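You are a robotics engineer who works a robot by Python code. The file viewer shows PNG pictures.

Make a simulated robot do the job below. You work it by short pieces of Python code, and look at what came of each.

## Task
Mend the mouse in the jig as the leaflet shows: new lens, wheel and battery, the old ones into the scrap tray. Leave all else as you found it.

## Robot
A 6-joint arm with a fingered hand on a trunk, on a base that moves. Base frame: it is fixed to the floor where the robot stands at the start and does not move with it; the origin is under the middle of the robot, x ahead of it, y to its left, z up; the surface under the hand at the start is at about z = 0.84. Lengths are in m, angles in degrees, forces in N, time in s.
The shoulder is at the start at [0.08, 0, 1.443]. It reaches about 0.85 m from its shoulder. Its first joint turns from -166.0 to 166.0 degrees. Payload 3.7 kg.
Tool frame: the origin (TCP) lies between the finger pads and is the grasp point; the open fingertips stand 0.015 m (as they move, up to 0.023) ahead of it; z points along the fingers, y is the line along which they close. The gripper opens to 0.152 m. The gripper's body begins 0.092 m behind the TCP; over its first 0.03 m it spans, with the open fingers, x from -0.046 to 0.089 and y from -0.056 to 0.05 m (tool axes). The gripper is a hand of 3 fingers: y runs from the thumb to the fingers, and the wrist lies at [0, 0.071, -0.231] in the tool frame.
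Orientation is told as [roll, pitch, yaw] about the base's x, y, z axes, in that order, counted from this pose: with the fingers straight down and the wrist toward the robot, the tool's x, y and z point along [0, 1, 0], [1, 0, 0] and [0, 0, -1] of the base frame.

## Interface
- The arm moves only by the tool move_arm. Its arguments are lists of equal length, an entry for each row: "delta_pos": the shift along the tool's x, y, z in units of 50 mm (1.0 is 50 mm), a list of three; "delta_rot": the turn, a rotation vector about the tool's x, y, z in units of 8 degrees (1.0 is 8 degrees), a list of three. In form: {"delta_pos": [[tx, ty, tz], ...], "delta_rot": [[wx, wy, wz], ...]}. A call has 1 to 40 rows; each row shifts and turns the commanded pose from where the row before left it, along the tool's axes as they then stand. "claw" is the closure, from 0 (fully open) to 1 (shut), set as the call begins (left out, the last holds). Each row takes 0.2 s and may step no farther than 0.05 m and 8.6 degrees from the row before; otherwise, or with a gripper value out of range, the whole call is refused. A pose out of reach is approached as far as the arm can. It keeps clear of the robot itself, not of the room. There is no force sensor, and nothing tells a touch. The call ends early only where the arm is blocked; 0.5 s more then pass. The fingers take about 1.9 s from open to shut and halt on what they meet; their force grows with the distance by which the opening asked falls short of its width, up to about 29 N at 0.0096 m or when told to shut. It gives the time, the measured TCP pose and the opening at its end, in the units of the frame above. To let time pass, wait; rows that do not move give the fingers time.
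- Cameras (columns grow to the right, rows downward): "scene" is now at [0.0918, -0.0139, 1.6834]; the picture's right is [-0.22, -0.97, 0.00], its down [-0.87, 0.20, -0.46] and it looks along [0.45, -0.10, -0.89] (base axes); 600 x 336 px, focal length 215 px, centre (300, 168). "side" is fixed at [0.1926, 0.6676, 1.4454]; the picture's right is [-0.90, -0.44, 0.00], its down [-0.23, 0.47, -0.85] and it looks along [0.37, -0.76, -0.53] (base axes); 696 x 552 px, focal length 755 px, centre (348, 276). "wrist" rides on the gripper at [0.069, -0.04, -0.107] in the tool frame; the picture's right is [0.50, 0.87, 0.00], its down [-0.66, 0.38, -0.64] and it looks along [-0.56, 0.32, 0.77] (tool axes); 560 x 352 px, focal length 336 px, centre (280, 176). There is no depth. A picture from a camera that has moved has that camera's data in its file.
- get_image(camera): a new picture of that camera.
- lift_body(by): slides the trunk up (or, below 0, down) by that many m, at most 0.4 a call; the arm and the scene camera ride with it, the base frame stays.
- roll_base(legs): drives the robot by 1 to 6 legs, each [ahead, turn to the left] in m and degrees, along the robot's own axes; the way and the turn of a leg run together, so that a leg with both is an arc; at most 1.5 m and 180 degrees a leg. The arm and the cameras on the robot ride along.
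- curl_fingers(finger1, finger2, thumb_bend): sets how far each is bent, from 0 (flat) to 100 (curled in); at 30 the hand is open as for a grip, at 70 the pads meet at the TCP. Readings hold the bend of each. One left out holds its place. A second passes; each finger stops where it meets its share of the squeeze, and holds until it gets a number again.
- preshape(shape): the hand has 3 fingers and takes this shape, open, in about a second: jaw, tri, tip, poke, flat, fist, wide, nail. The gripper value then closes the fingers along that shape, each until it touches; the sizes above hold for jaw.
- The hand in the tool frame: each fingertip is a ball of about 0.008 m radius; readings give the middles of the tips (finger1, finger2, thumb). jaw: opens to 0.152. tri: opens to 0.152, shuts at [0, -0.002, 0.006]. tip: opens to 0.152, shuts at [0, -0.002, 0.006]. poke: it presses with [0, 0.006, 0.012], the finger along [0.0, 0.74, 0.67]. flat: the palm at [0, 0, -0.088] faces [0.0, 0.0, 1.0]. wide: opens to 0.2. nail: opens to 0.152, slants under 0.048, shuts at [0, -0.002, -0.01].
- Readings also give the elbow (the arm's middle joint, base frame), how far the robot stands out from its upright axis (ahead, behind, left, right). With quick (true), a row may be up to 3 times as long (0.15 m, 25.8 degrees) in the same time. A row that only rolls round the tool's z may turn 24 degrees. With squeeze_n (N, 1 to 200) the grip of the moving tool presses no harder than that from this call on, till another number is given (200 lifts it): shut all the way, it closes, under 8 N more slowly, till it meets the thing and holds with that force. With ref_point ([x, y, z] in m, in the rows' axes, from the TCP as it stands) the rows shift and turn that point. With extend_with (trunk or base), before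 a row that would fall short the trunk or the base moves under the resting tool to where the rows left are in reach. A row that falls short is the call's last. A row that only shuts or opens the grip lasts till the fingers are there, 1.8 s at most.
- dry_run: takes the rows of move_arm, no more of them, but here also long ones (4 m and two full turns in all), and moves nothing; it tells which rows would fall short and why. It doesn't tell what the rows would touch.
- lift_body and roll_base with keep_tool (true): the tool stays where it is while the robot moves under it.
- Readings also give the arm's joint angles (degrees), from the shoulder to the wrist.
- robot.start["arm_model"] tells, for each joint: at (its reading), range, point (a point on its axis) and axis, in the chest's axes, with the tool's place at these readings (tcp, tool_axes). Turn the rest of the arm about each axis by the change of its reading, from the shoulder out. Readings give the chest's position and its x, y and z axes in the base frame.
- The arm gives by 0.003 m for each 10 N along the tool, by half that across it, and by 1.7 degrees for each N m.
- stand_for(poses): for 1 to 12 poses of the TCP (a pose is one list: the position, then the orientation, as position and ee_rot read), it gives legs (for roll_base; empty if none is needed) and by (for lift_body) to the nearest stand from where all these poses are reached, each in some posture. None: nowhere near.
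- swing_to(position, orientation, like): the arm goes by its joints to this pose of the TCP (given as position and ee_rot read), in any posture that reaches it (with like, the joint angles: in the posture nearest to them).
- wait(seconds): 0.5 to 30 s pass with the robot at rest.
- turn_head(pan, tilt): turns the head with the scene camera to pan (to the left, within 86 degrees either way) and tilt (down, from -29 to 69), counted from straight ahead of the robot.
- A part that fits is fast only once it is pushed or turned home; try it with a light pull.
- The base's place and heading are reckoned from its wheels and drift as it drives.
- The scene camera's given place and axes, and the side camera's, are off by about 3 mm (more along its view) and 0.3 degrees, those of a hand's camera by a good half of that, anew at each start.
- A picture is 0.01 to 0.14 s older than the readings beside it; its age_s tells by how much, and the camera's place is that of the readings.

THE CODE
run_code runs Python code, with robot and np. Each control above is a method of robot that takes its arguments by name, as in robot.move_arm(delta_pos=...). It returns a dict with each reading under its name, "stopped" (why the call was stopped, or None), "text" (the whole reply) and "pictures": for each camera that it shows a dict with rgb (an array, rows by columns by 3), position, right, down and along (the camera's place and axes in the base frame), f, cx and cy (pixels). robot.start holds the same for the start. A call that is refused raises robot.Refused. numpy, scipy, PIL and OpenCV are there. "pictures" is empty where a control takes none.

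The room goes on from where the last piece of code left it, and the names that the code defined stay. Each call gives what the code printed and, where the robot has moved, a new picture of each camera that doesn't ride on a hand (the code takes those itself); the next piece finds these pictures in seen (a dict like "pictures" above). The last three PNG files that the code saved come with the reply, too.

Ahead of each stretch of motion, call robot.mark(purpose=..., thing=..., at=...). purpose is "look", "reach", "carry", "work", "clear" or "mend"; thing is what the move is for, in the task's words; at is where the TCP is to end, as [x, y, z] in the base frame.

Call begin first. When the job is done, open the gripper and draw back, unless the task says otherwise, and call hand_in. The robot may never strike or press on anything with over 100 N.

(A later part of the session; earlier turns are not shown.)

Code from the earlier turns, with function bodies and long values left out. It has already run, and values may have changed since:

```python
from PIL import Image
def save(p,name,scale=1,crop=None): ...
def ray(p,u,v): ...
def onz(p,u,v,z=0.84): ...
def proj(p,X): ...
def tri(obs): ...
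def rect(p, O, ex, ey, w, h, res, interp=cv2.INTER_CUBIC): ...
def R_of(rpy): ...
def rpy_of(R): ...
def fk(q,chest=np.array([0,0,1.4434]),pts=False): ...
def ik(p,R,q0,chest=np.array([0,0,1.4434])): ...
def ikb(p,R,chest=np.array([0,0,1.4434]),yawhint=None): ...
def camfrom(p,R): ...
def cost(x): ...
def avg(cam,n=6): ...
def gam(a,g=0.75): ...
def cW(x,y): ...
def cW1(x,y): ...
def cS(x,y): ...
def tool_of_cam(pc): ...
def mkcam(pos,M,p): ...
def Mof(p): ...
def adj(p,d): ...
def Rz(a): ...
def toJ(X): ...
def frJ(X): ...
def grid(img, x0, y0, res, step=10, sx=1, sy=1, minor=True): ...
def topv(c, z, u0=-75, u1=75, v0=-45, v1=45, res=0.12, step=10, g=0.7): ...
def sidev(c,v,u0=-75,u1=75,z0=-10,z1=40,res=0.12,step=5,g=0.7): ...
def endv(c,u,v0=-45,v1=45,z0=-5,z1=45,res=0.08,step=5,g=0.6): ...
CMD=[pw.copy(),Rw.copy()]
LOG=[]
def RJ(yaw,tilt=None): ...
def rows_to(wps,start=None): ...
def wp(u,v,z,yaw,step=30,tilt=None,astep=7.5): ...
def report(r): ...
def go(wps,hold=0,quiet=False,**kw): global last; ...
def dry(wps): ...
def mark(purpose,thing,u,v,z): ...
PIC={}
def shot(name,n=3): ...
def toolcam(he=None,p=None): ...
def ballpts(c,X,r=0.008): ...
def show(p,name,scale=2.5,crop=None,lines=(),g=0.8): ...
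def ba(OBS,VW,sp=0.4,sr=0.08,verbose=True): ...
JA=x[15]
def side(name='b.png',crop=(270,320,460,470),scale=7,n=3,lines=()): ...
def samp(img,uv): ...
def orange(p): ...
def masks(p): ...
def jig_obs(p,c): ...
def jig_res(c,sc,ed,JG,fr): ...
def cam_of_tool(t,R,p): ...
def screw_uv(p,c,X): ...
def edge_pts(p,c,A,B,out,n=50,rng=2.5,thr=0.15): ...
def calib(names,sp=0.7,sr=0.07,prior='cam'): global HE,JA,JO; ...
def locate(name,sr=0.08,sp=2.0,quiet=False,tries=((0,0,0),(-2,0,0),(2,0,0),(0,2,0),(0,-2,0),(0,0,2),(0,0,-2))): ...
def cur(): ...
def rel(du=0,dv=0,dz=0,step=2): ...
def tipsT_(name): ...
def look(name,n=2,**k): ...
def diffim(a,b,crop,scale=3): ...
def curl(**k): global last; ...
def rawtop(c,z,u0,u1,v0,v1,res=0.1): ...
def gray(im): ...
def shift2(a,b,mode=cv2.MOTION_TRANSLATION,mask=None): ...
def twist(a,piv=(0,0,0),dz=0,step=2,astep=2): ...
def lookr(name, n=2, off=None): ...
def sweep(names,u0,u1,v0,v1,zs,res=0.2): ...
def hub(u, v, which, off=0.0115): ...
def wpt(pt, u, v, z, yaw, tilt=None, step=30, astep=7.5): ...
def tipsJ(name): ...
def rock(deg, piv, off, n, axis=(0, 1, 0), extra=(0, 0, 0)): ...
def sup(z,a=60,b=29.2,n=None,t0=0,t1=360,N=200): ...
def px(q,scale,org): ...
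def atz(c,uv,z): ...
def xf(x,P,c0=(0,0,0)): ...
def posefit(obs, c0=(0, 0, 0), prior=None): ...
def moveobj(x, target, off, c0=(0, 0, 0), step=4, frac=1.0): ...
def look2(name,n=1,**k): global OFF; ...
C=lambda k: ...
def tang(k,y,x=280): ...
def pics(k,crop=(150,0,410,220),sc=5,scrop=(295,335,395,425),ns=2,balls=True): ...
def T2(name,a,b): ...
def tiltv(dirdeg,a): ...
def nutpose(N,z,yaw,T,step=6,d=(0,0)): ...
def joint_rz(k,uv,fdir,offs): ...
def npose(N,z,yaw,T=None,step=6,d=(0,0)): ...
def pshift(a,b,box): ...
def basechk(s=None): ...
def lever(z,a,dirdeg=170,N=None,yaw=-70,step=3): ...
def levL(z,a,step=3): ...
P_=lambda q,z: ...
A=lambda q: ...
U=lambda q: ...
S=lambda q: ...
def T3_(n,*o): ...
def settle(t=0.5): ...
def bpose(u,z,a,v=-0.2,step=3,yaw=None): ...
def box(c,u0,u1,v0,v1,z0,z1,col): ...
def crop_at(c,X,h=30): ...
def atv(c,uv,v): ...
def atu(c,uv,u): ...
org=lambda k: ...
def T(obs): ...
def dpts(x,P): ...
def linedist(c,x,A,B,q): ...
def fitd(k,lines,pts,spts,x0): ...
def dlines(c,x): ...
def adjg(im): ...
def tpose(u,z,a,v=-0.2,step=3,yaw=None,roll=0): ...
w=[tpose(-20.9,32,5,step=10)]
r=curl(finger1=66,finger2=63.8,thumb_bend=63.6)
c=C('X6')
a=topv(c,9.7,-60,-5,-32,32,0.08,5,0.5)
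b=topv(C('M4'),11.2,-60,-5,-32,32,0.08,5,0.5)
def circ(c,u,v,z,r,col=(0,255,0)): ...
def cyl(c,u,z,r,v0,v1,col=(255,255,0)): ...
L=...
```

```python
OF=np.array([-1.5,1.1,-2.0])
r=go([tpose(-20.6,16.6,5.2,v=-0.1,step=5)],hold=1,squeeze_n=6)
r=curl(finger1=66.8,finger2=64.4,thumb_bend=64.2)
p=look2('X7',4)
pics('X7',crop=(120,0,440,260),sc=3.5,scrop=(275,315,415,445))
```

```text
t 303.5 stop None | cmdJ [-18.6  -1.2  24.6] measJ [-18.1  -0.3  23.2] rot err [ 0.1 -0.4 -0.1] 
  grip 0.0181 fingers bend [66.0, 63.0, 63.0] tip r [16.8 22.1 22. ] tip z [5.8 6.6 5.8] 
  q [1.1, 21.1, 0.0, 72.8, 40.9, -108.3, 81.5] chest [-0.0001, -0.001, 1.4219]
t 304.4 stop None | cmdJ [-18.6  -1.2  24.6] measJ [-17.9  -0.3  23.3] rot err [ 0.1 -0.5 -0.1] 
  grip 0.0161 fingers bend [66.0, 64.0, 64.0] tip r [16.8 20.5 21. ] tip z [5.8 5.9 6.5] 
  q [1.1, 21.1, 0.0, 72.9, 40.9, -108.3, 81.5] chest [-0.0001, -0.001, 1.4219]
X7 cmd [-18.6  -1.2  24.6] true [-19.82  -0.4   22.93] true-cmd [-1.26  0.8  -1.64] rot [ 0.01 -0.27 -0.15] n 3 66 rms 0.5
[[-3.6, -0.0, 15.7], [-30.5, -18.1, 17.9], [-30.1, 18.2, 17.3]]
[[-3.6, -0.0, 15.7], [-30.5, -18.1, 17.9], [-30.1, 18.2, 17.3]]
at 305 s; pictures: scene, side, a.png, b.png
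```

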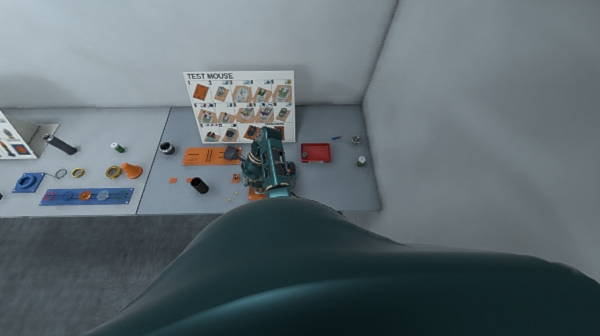

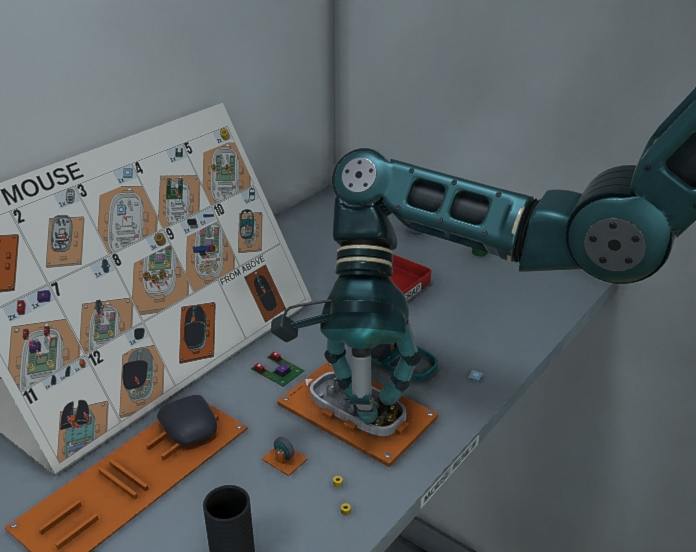

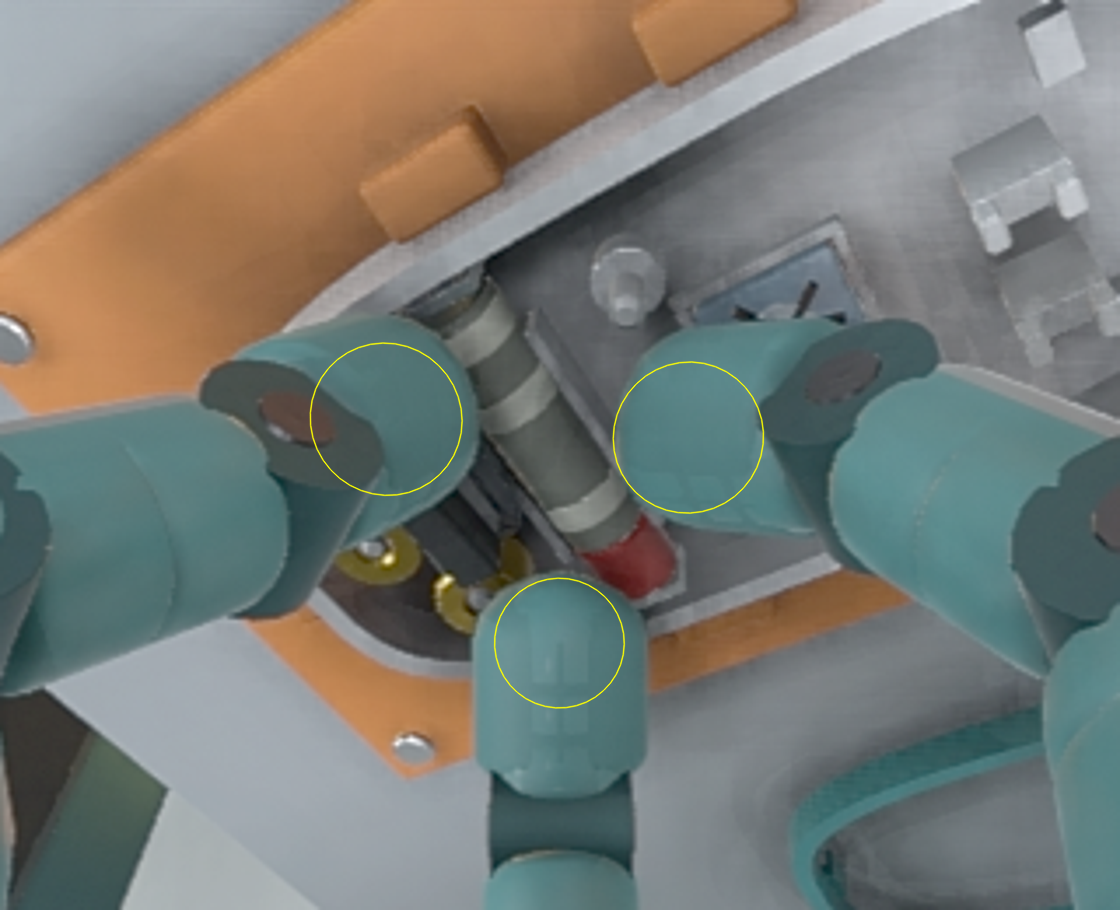

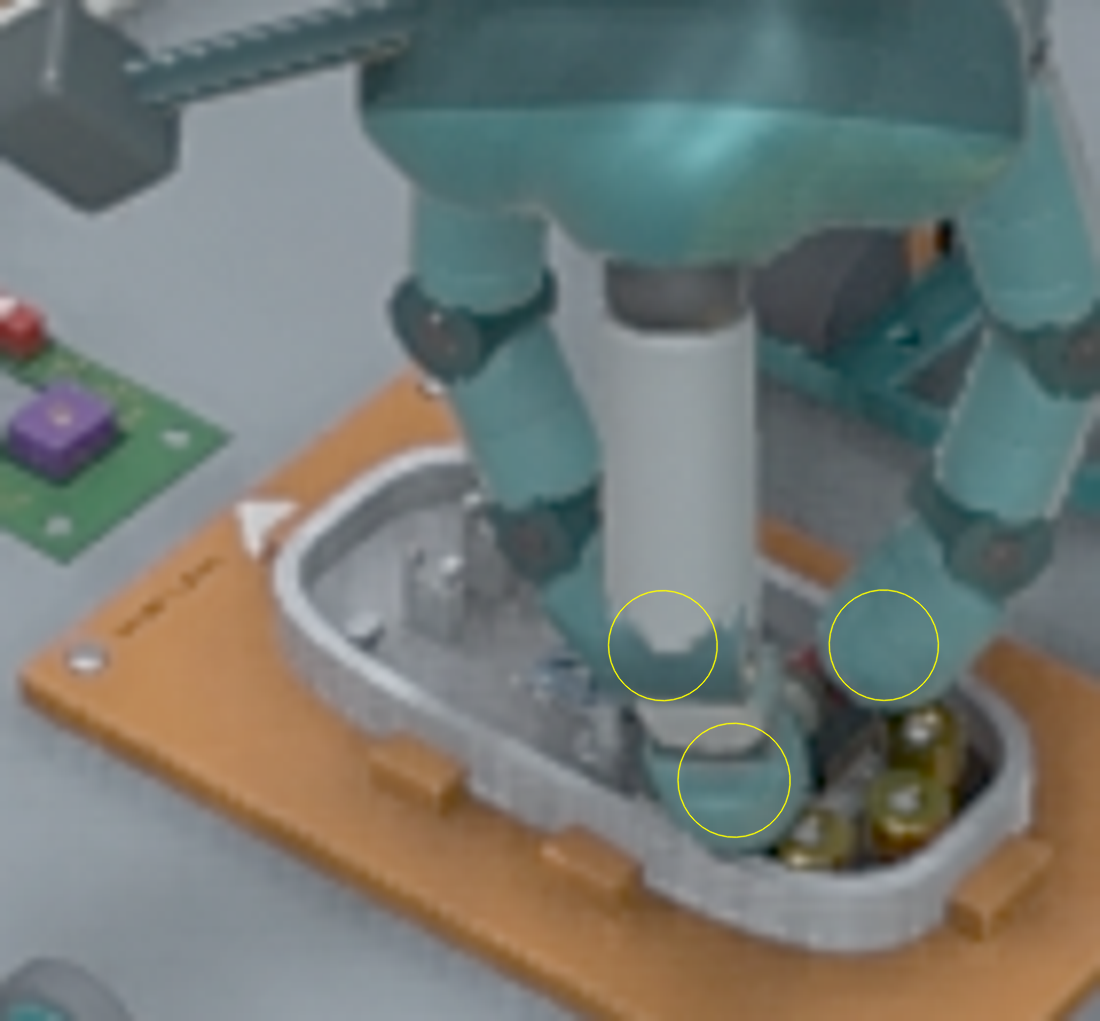

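```python
r=go([rel(-0.9,0,-2.0,step=1.1)],hold=1)
p=look2('X8',3)
r=curl(finger1=72)
r=settle(0.5)
p=look2('X9',4)
pics('X9',crop=(120,0,440,260),sc=3.5,scrop=(275,315,415,445))
```

```text
t 305.5 stop None | cmdJ [-19.5  -1.2  22.6] measJ [-19.5  -0.2  23.4] rot err [ 0.1 -0.5 -0.1] 
  grip 0.0161 fingers bend [66.0, 64.0, 64.0] tip r [16.8 20.5 21. ] tip z [5.8 5.9 6.5] 
  q [1.1, 21.1, 0.0, 72.6, 40.8, -108.1, 81.4] chest [-0.0002, 0.0006, 1.423]
X8 cmd [-19.5  -1.2  22.6] true [-20.06  -0.52  22.1 ] true-cmd [-0.61  0.68 -0.47] rot [-0.01 -0.23 -0.17] n 2 68 rms 0.49
[[-3.8, -0.2, 14.9], [-30.8, -18.2, 17.1], [-30.4, 18.1, 16.5]]
[[-3.8, -0.2, 14.9], [-30.8, -18.2, 17.1], [-30.4, 18.1, 16.5]]
t 307.0 stop None | cmdJ [-19.5  -1.2  22.6] measJ [-19.5  -0.2  23.8] rot err [ 0.1 -0.4 -0.1] 
  grip 0.0091 fingers bend [71.0, 64.0, 64.0] tip r [ 7.9 19.3 21. ] tip z [4.7 6.1 6.5] 
  q [1.1, 21.1, 0.0, 72.6, 40.8, -108.2, 81.4] chest [-0.0003, 0.0005, 1.4229]
t 307.5 stop None | cmdJ [-19.5  -1.2  22.6] measJ [-19.5  -0.2  23.9] rot err [ 0.1 -0.5 -0.1] 
  grip 0.0085 fingers bend [71.0, 64.0, 64.0] tip r [ 5.5 19.8 21. ] tip z [5.  6.  6.5] 
  q [1.1, 21.1, 0.0, 72.6, 40.8, -108.2, 81.4] chest [-0.0002, 0.0006, 1.4229]
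X9 cmd [-19.5  -1.2  22.6] true [-19.92  -0.43  22.26] true-cmd [-0.46  0.77 -0.31] rot [-0.01 -0.23 -0.19] n 2 68 rms 0.48
[[-14.9, -0.4, 16.8], [-30.1, -17.6, 17.1], [-30.2, 18.2, 16.6]]
[[-14.9, -0.4, 16.8], [-30.1, -17.6, 17.1], [-30.2, 18.2, 16.6]]
at 307 s; pictures: scene, side, a.png, b.png
```

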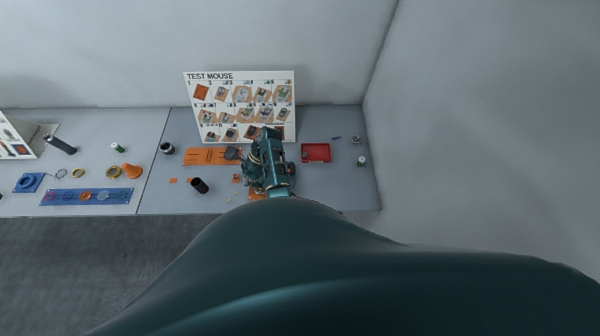

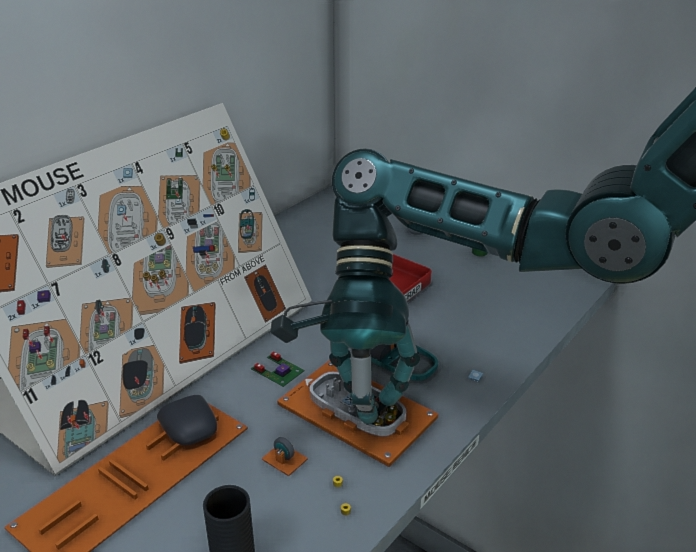

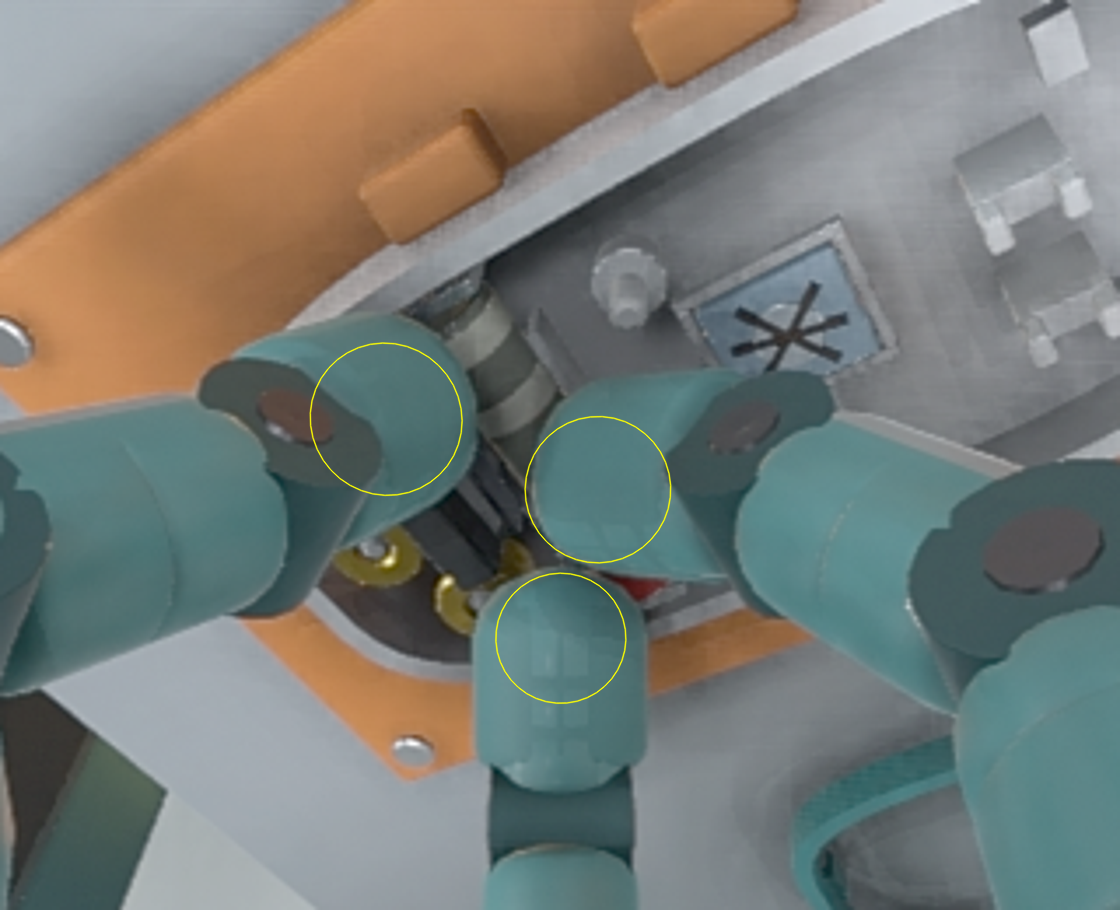

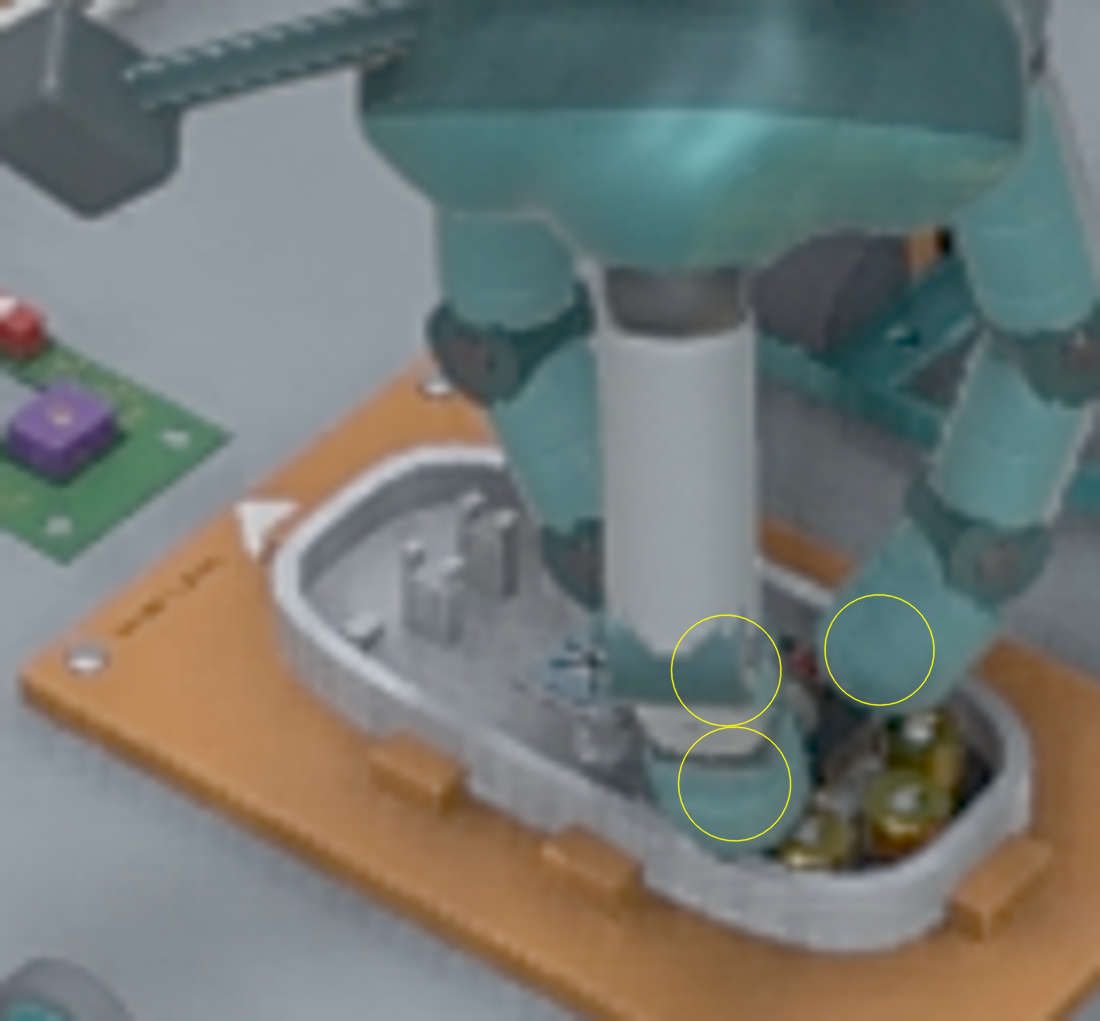

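```python
r=curl(finger1=67)
off=(-1.3,0.8,-1.7)
w=rock(2.6,(-30.6,0,16.6),(-0.6,0.7,-0.5),2,axis=(0,1,0),extra=(1.6,0,0.3))
print([toJ(x[0]).round(1) for x in w],np.degrees(np.arcsin((Rz(JA).T@w[-1][1][:,2])[0])))
r=go(w,hold=1,squeeze_n=5)
p=look2('Y0',4)
pics('Y0',crop=(120,0,440,260),sc=3.5,scrop=(275,315,415,445))
def batpic(k,fn='c.png'):
    c=C(k);L=cyl(c,-21,7,5.25,-21.5,21.5)+[circ(c,-40,-14,9.7,6),circ(c,-48,0,9.7,6),circ(c,-2.7,14,12,1.75)]
    return show(PIC[k],fn,8,(210,60,340,195),L,0.5)
batpic('Y0');
```

```text
t 308.4 stop None | cmdJ [-19.5  -1.2  22.6] measJ [-19.5  -0.2  23.8] rot err [ 0.1 -0.4 -0.1] 
  grip 0.0127 fingers bend [68.0, 64.0, 64.0] tip r [11.9 18.4 21. ] tip z [5.7 5.6 6.5] 
  q [1.1, 21.1, 0.0, 72.6, 40.8, -108.2, 81.4] chest [-0.0003, 0.0005, 1.4229]
[array([-18.5,  -1.2,  22.5]), array([-17.6,  -1.2,  22.4])] -7.799999999999973
t 309.1 stop None | cmdJ [-17.6  -1.2  22.4] measJ [-16.4   0.4  21.4] rot err [-0.3 -0.1 -0.1] 
  grip 0.0139 fingers bend [67.0, 64.0, 64.0] tip r [14.3 20.1 21. ] tip z [5.9 7.1 6.5] 
  q [1.2, 23.6, 0.0, 67.8, 41.3, -108.7, 81.7] chest [-0.0001, 0.0007, 1.4229]
Y0 cmd [-17.6  -1.2  22.4] true [-19.01   0.13  21.71] true-cmd [-1.39  1.33 -0.68] rot [-0.08 -0.03 -0.15] n 2 65 rms 0.48
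[[-5.6, -0.3, 13.9], [-30.2, -17.1, 16.1], [-29.6, 18.7, 16.6]]
[[-5.6, -0.3, 13.9], [-30.2, -17.1, 16.1], [-29.6, 18.7, 16.6]]
at 309 s; pictures: scene, side, a.png, b.png, c.png
```

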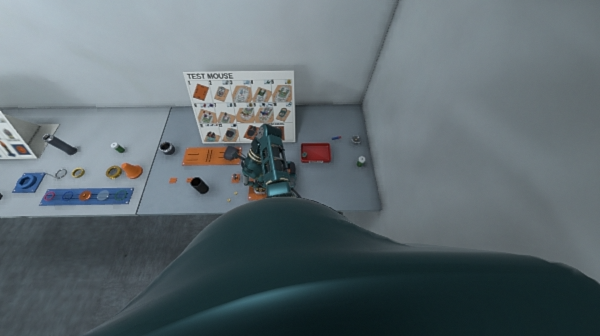

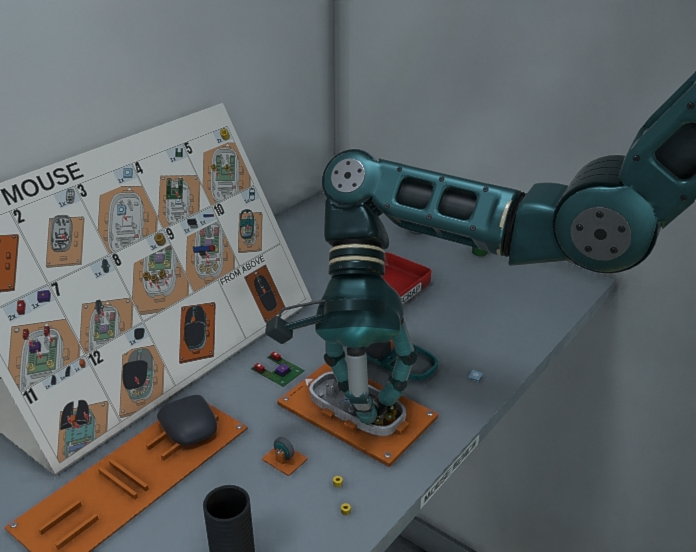

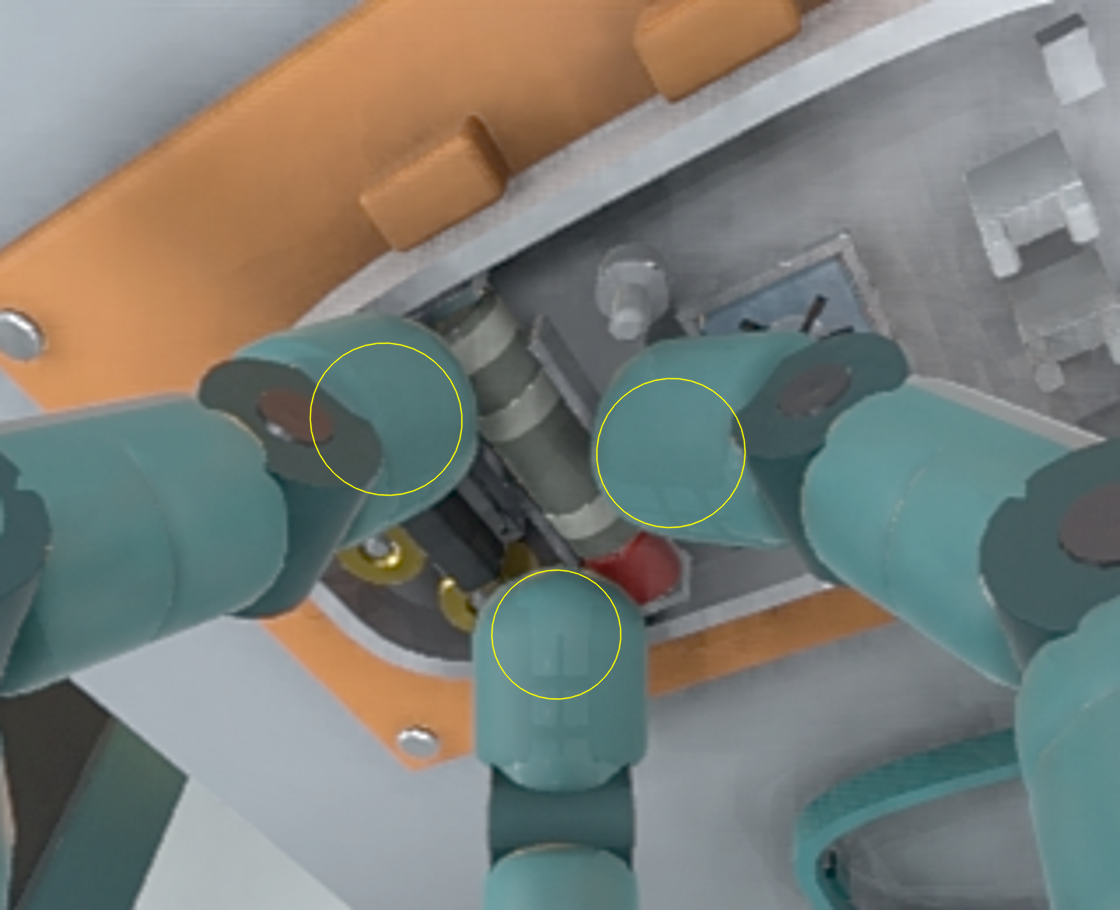

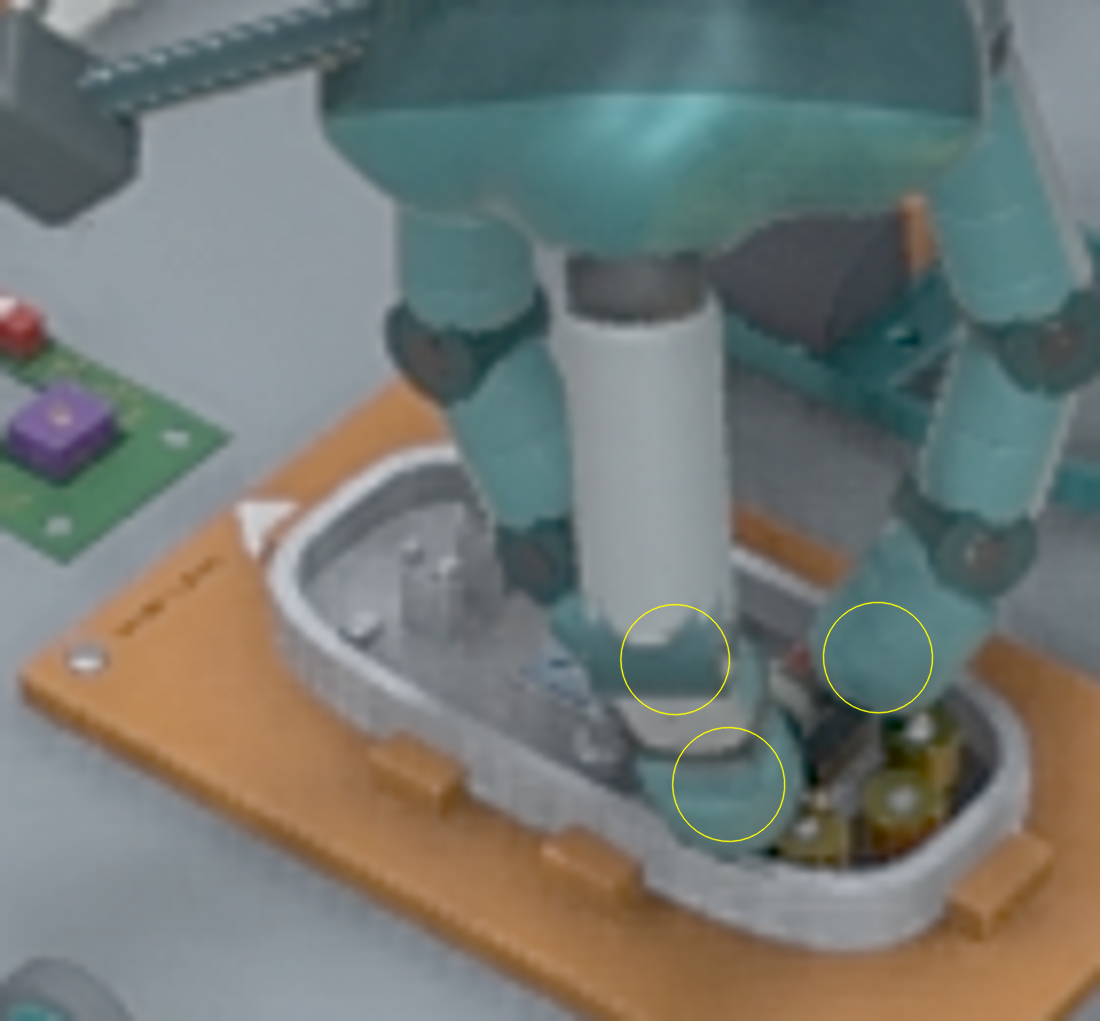

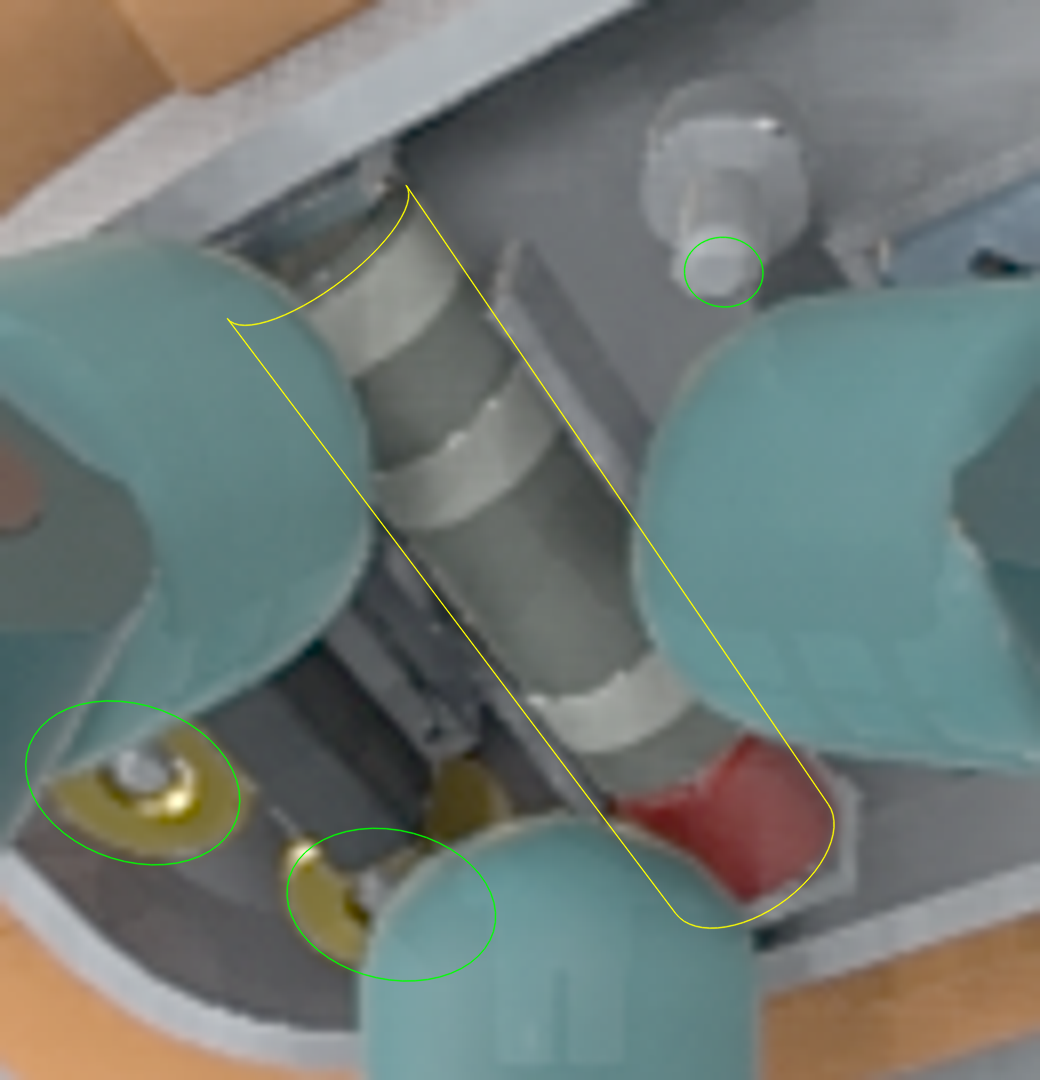

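```python
r=curl(finger1=70.4)
p=look2('Y1',4)
pics('Y1',crop=(120,0,440,260),sc=3.5,scrop=(275,315,415,445))
batpic('Y1');
```

```text
t 310.0 stop None | cmdJ [-17.6  -1.2  22.4] measJ [-16.5   0.4  21.4] rot err [-0.1 -0.2 -0.1] 
  grip 0.0108 fingers bend [69.0, 64.0, 64.0] tip r [ 9.  20.1 21. ] tip z [5.2 7.1 6.5] 
  q [1.3, 23.6, 0.0, 67.9, 41.3, -108.7, 81.7] chest [-0.0002, 0.0006, 1.4229]
Y1 cmd [-17.6  -1.2  22.4] true [-19.1    0.1   21.66] true-cmd [-1.48  1.3  -0.73] rot [-0.05 -0.04 -0.15] n 2 66 rms 0.47
[[-10.9, -0.9, 15.3], [-30.3, -17.1, 16.0], [-29.7, 18.7, 16.5]]
[[-10.9, -0.9, 15.3], [-30.3, -17.1, 16.0], [-29.7, 18.7, 16.5]]
at 310 s; pictures: scene, side, a.png, b.png, c.png
```

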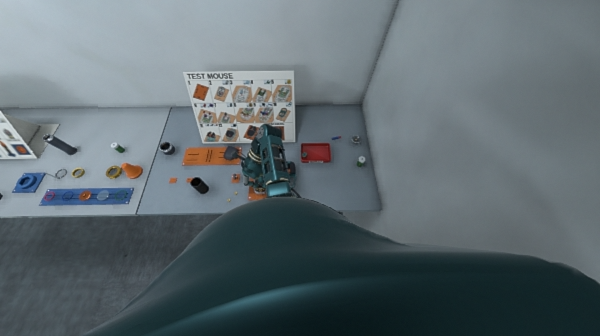

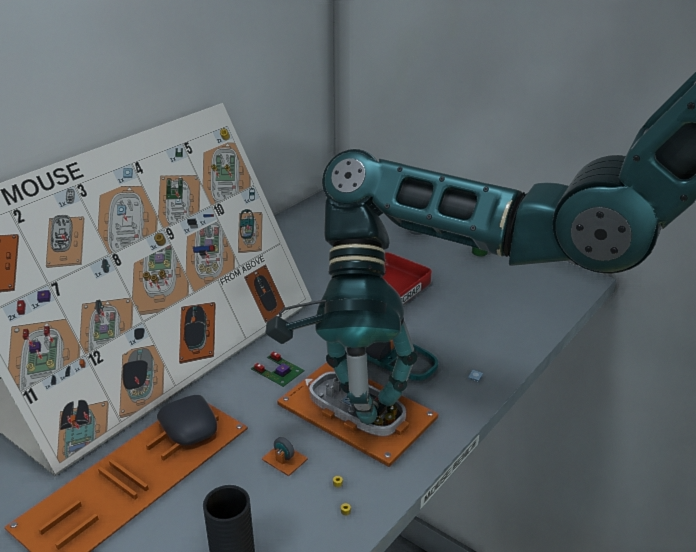

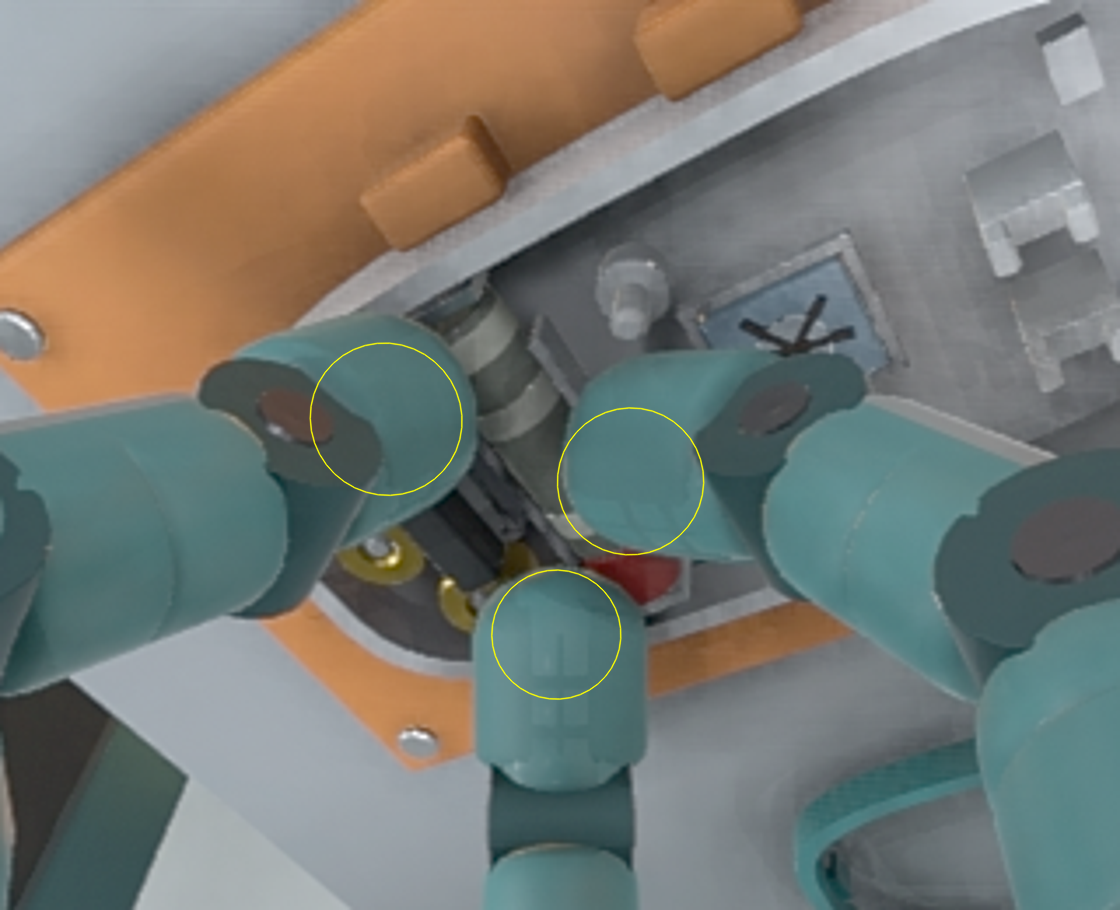

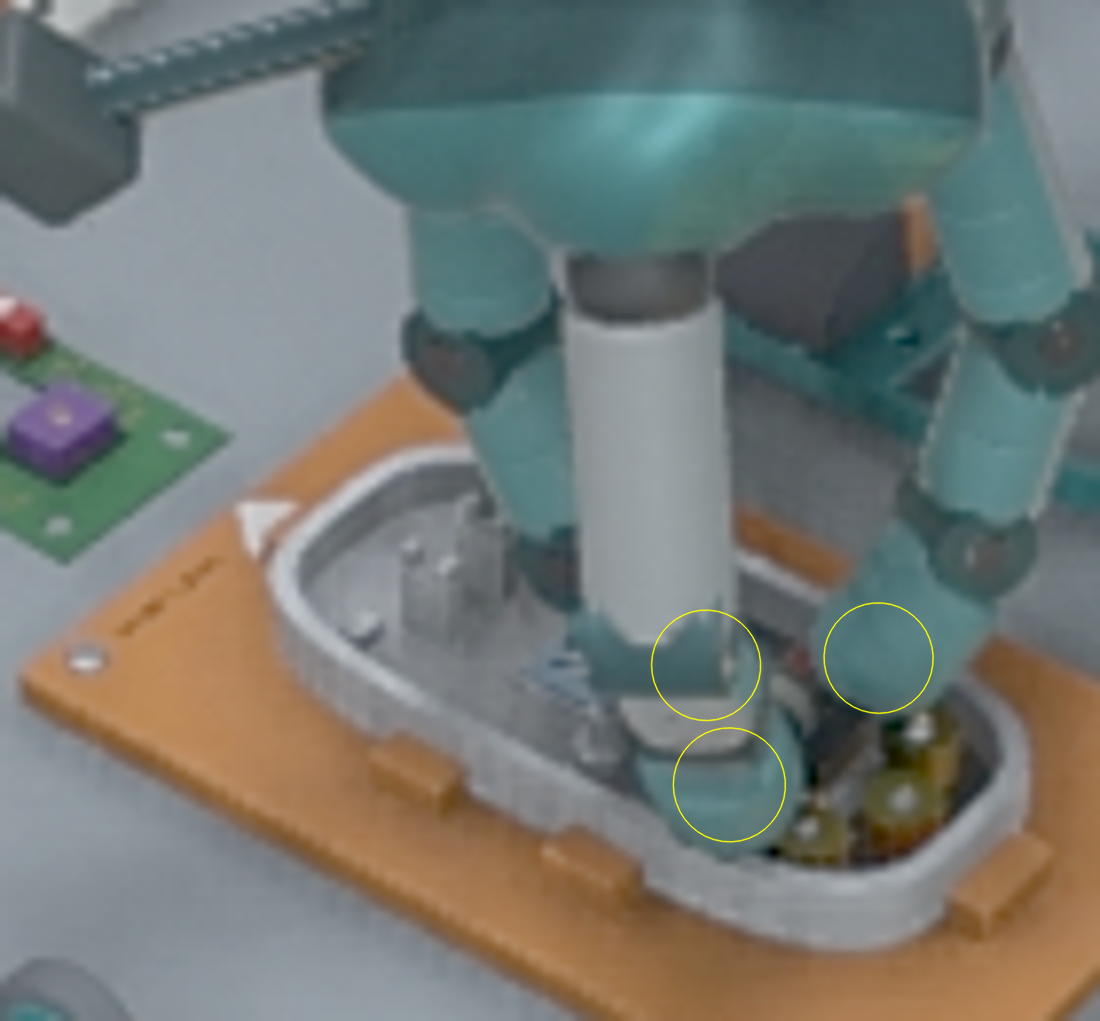

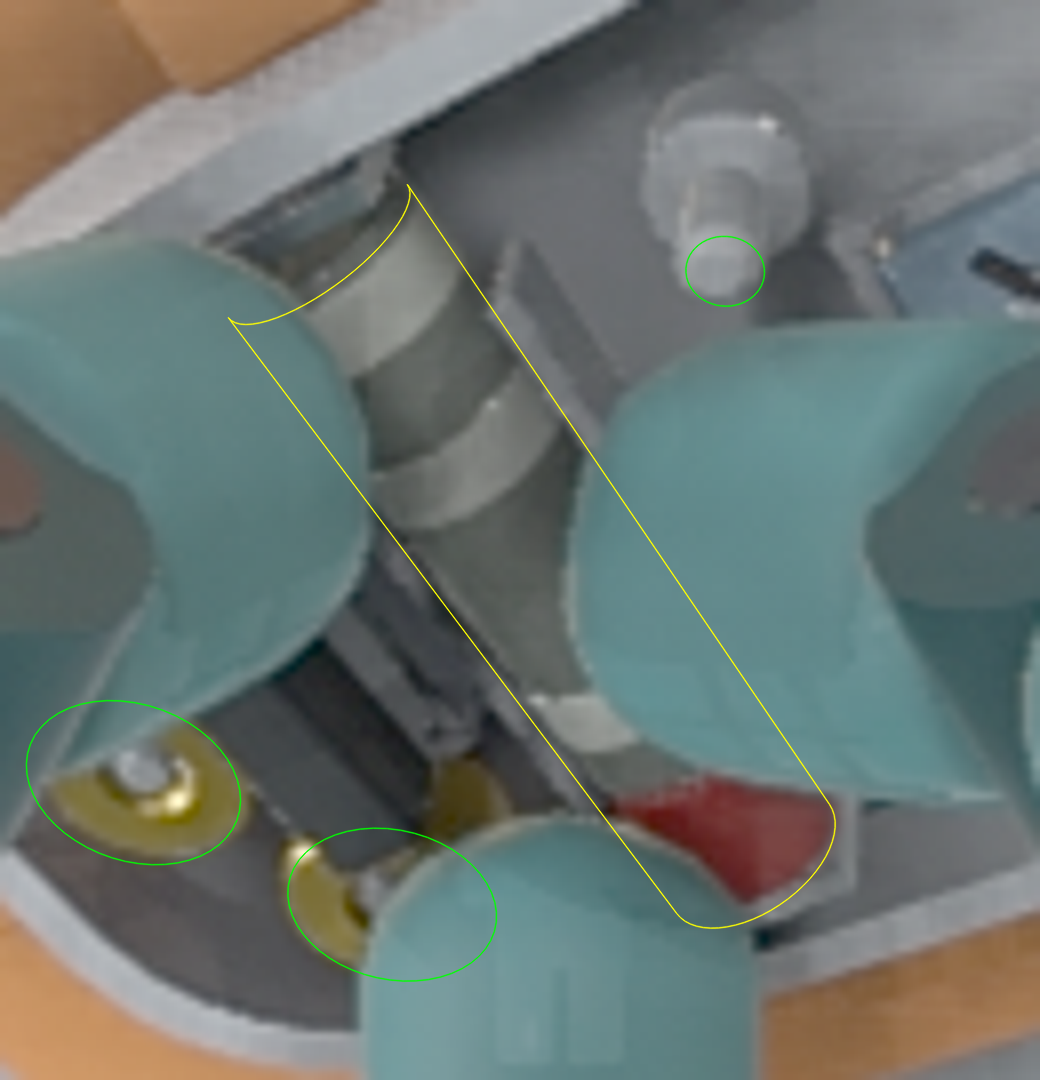

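```python
mark('work','old battery',-18,0,27)
r=go([rel(0,0,0.2,step=0.1),rel(0,0,5.0,step=1.2)],hold=0)
p=look2('Y2',4)
pics('Y2',crop=(120,0,440,260),sc=3.5,scrop=(275,315,415,445))
batpic('Y2');basechk();
```

```text
t 311.6 stop None | cmdJ [-17.6  -1.2  27.4] measJ [-17.1   0.5  27.2] rot err [-0.1 -0.2 -0.1] 
  grip 0.01 fingers bend [70.0, 64.0, 64.0] tip r [ 8.2 20.1 21. ] tip z [6.8 7.1 6.5] 
  q [1.3, 23.6, 0.0, 68.9, 41.6, -109.5, 82.3] chest [0.0002, 0.0006, 1.4229]
Y2 cmd [-17.6  -1.2  27.4] true [-18.44   0.12  26.18] true-cmd [-0.82  1.32 -1.21] rot [-0.04 -0.04 -0.13] n 2 63 rms 0.43
[[-11.2, 0.4, 18.3], [-29.7, -17.1, 20.5], [-29.0, 18.7, 21.1]]
[[-11.2, 0.4, 18.3], [-29.7, -17.1, 20.5], [-29.0, 18.7, 21.1]]
  base px shift {'frontL': (-0.5, 0.17, 0.68), 'rear': (-0.67, 0.17, 0.85), 'wL': (-0.67, 0.33, 0.79)}
at 312 s; pictures: scene, side, a.png, b.png, c.png
```

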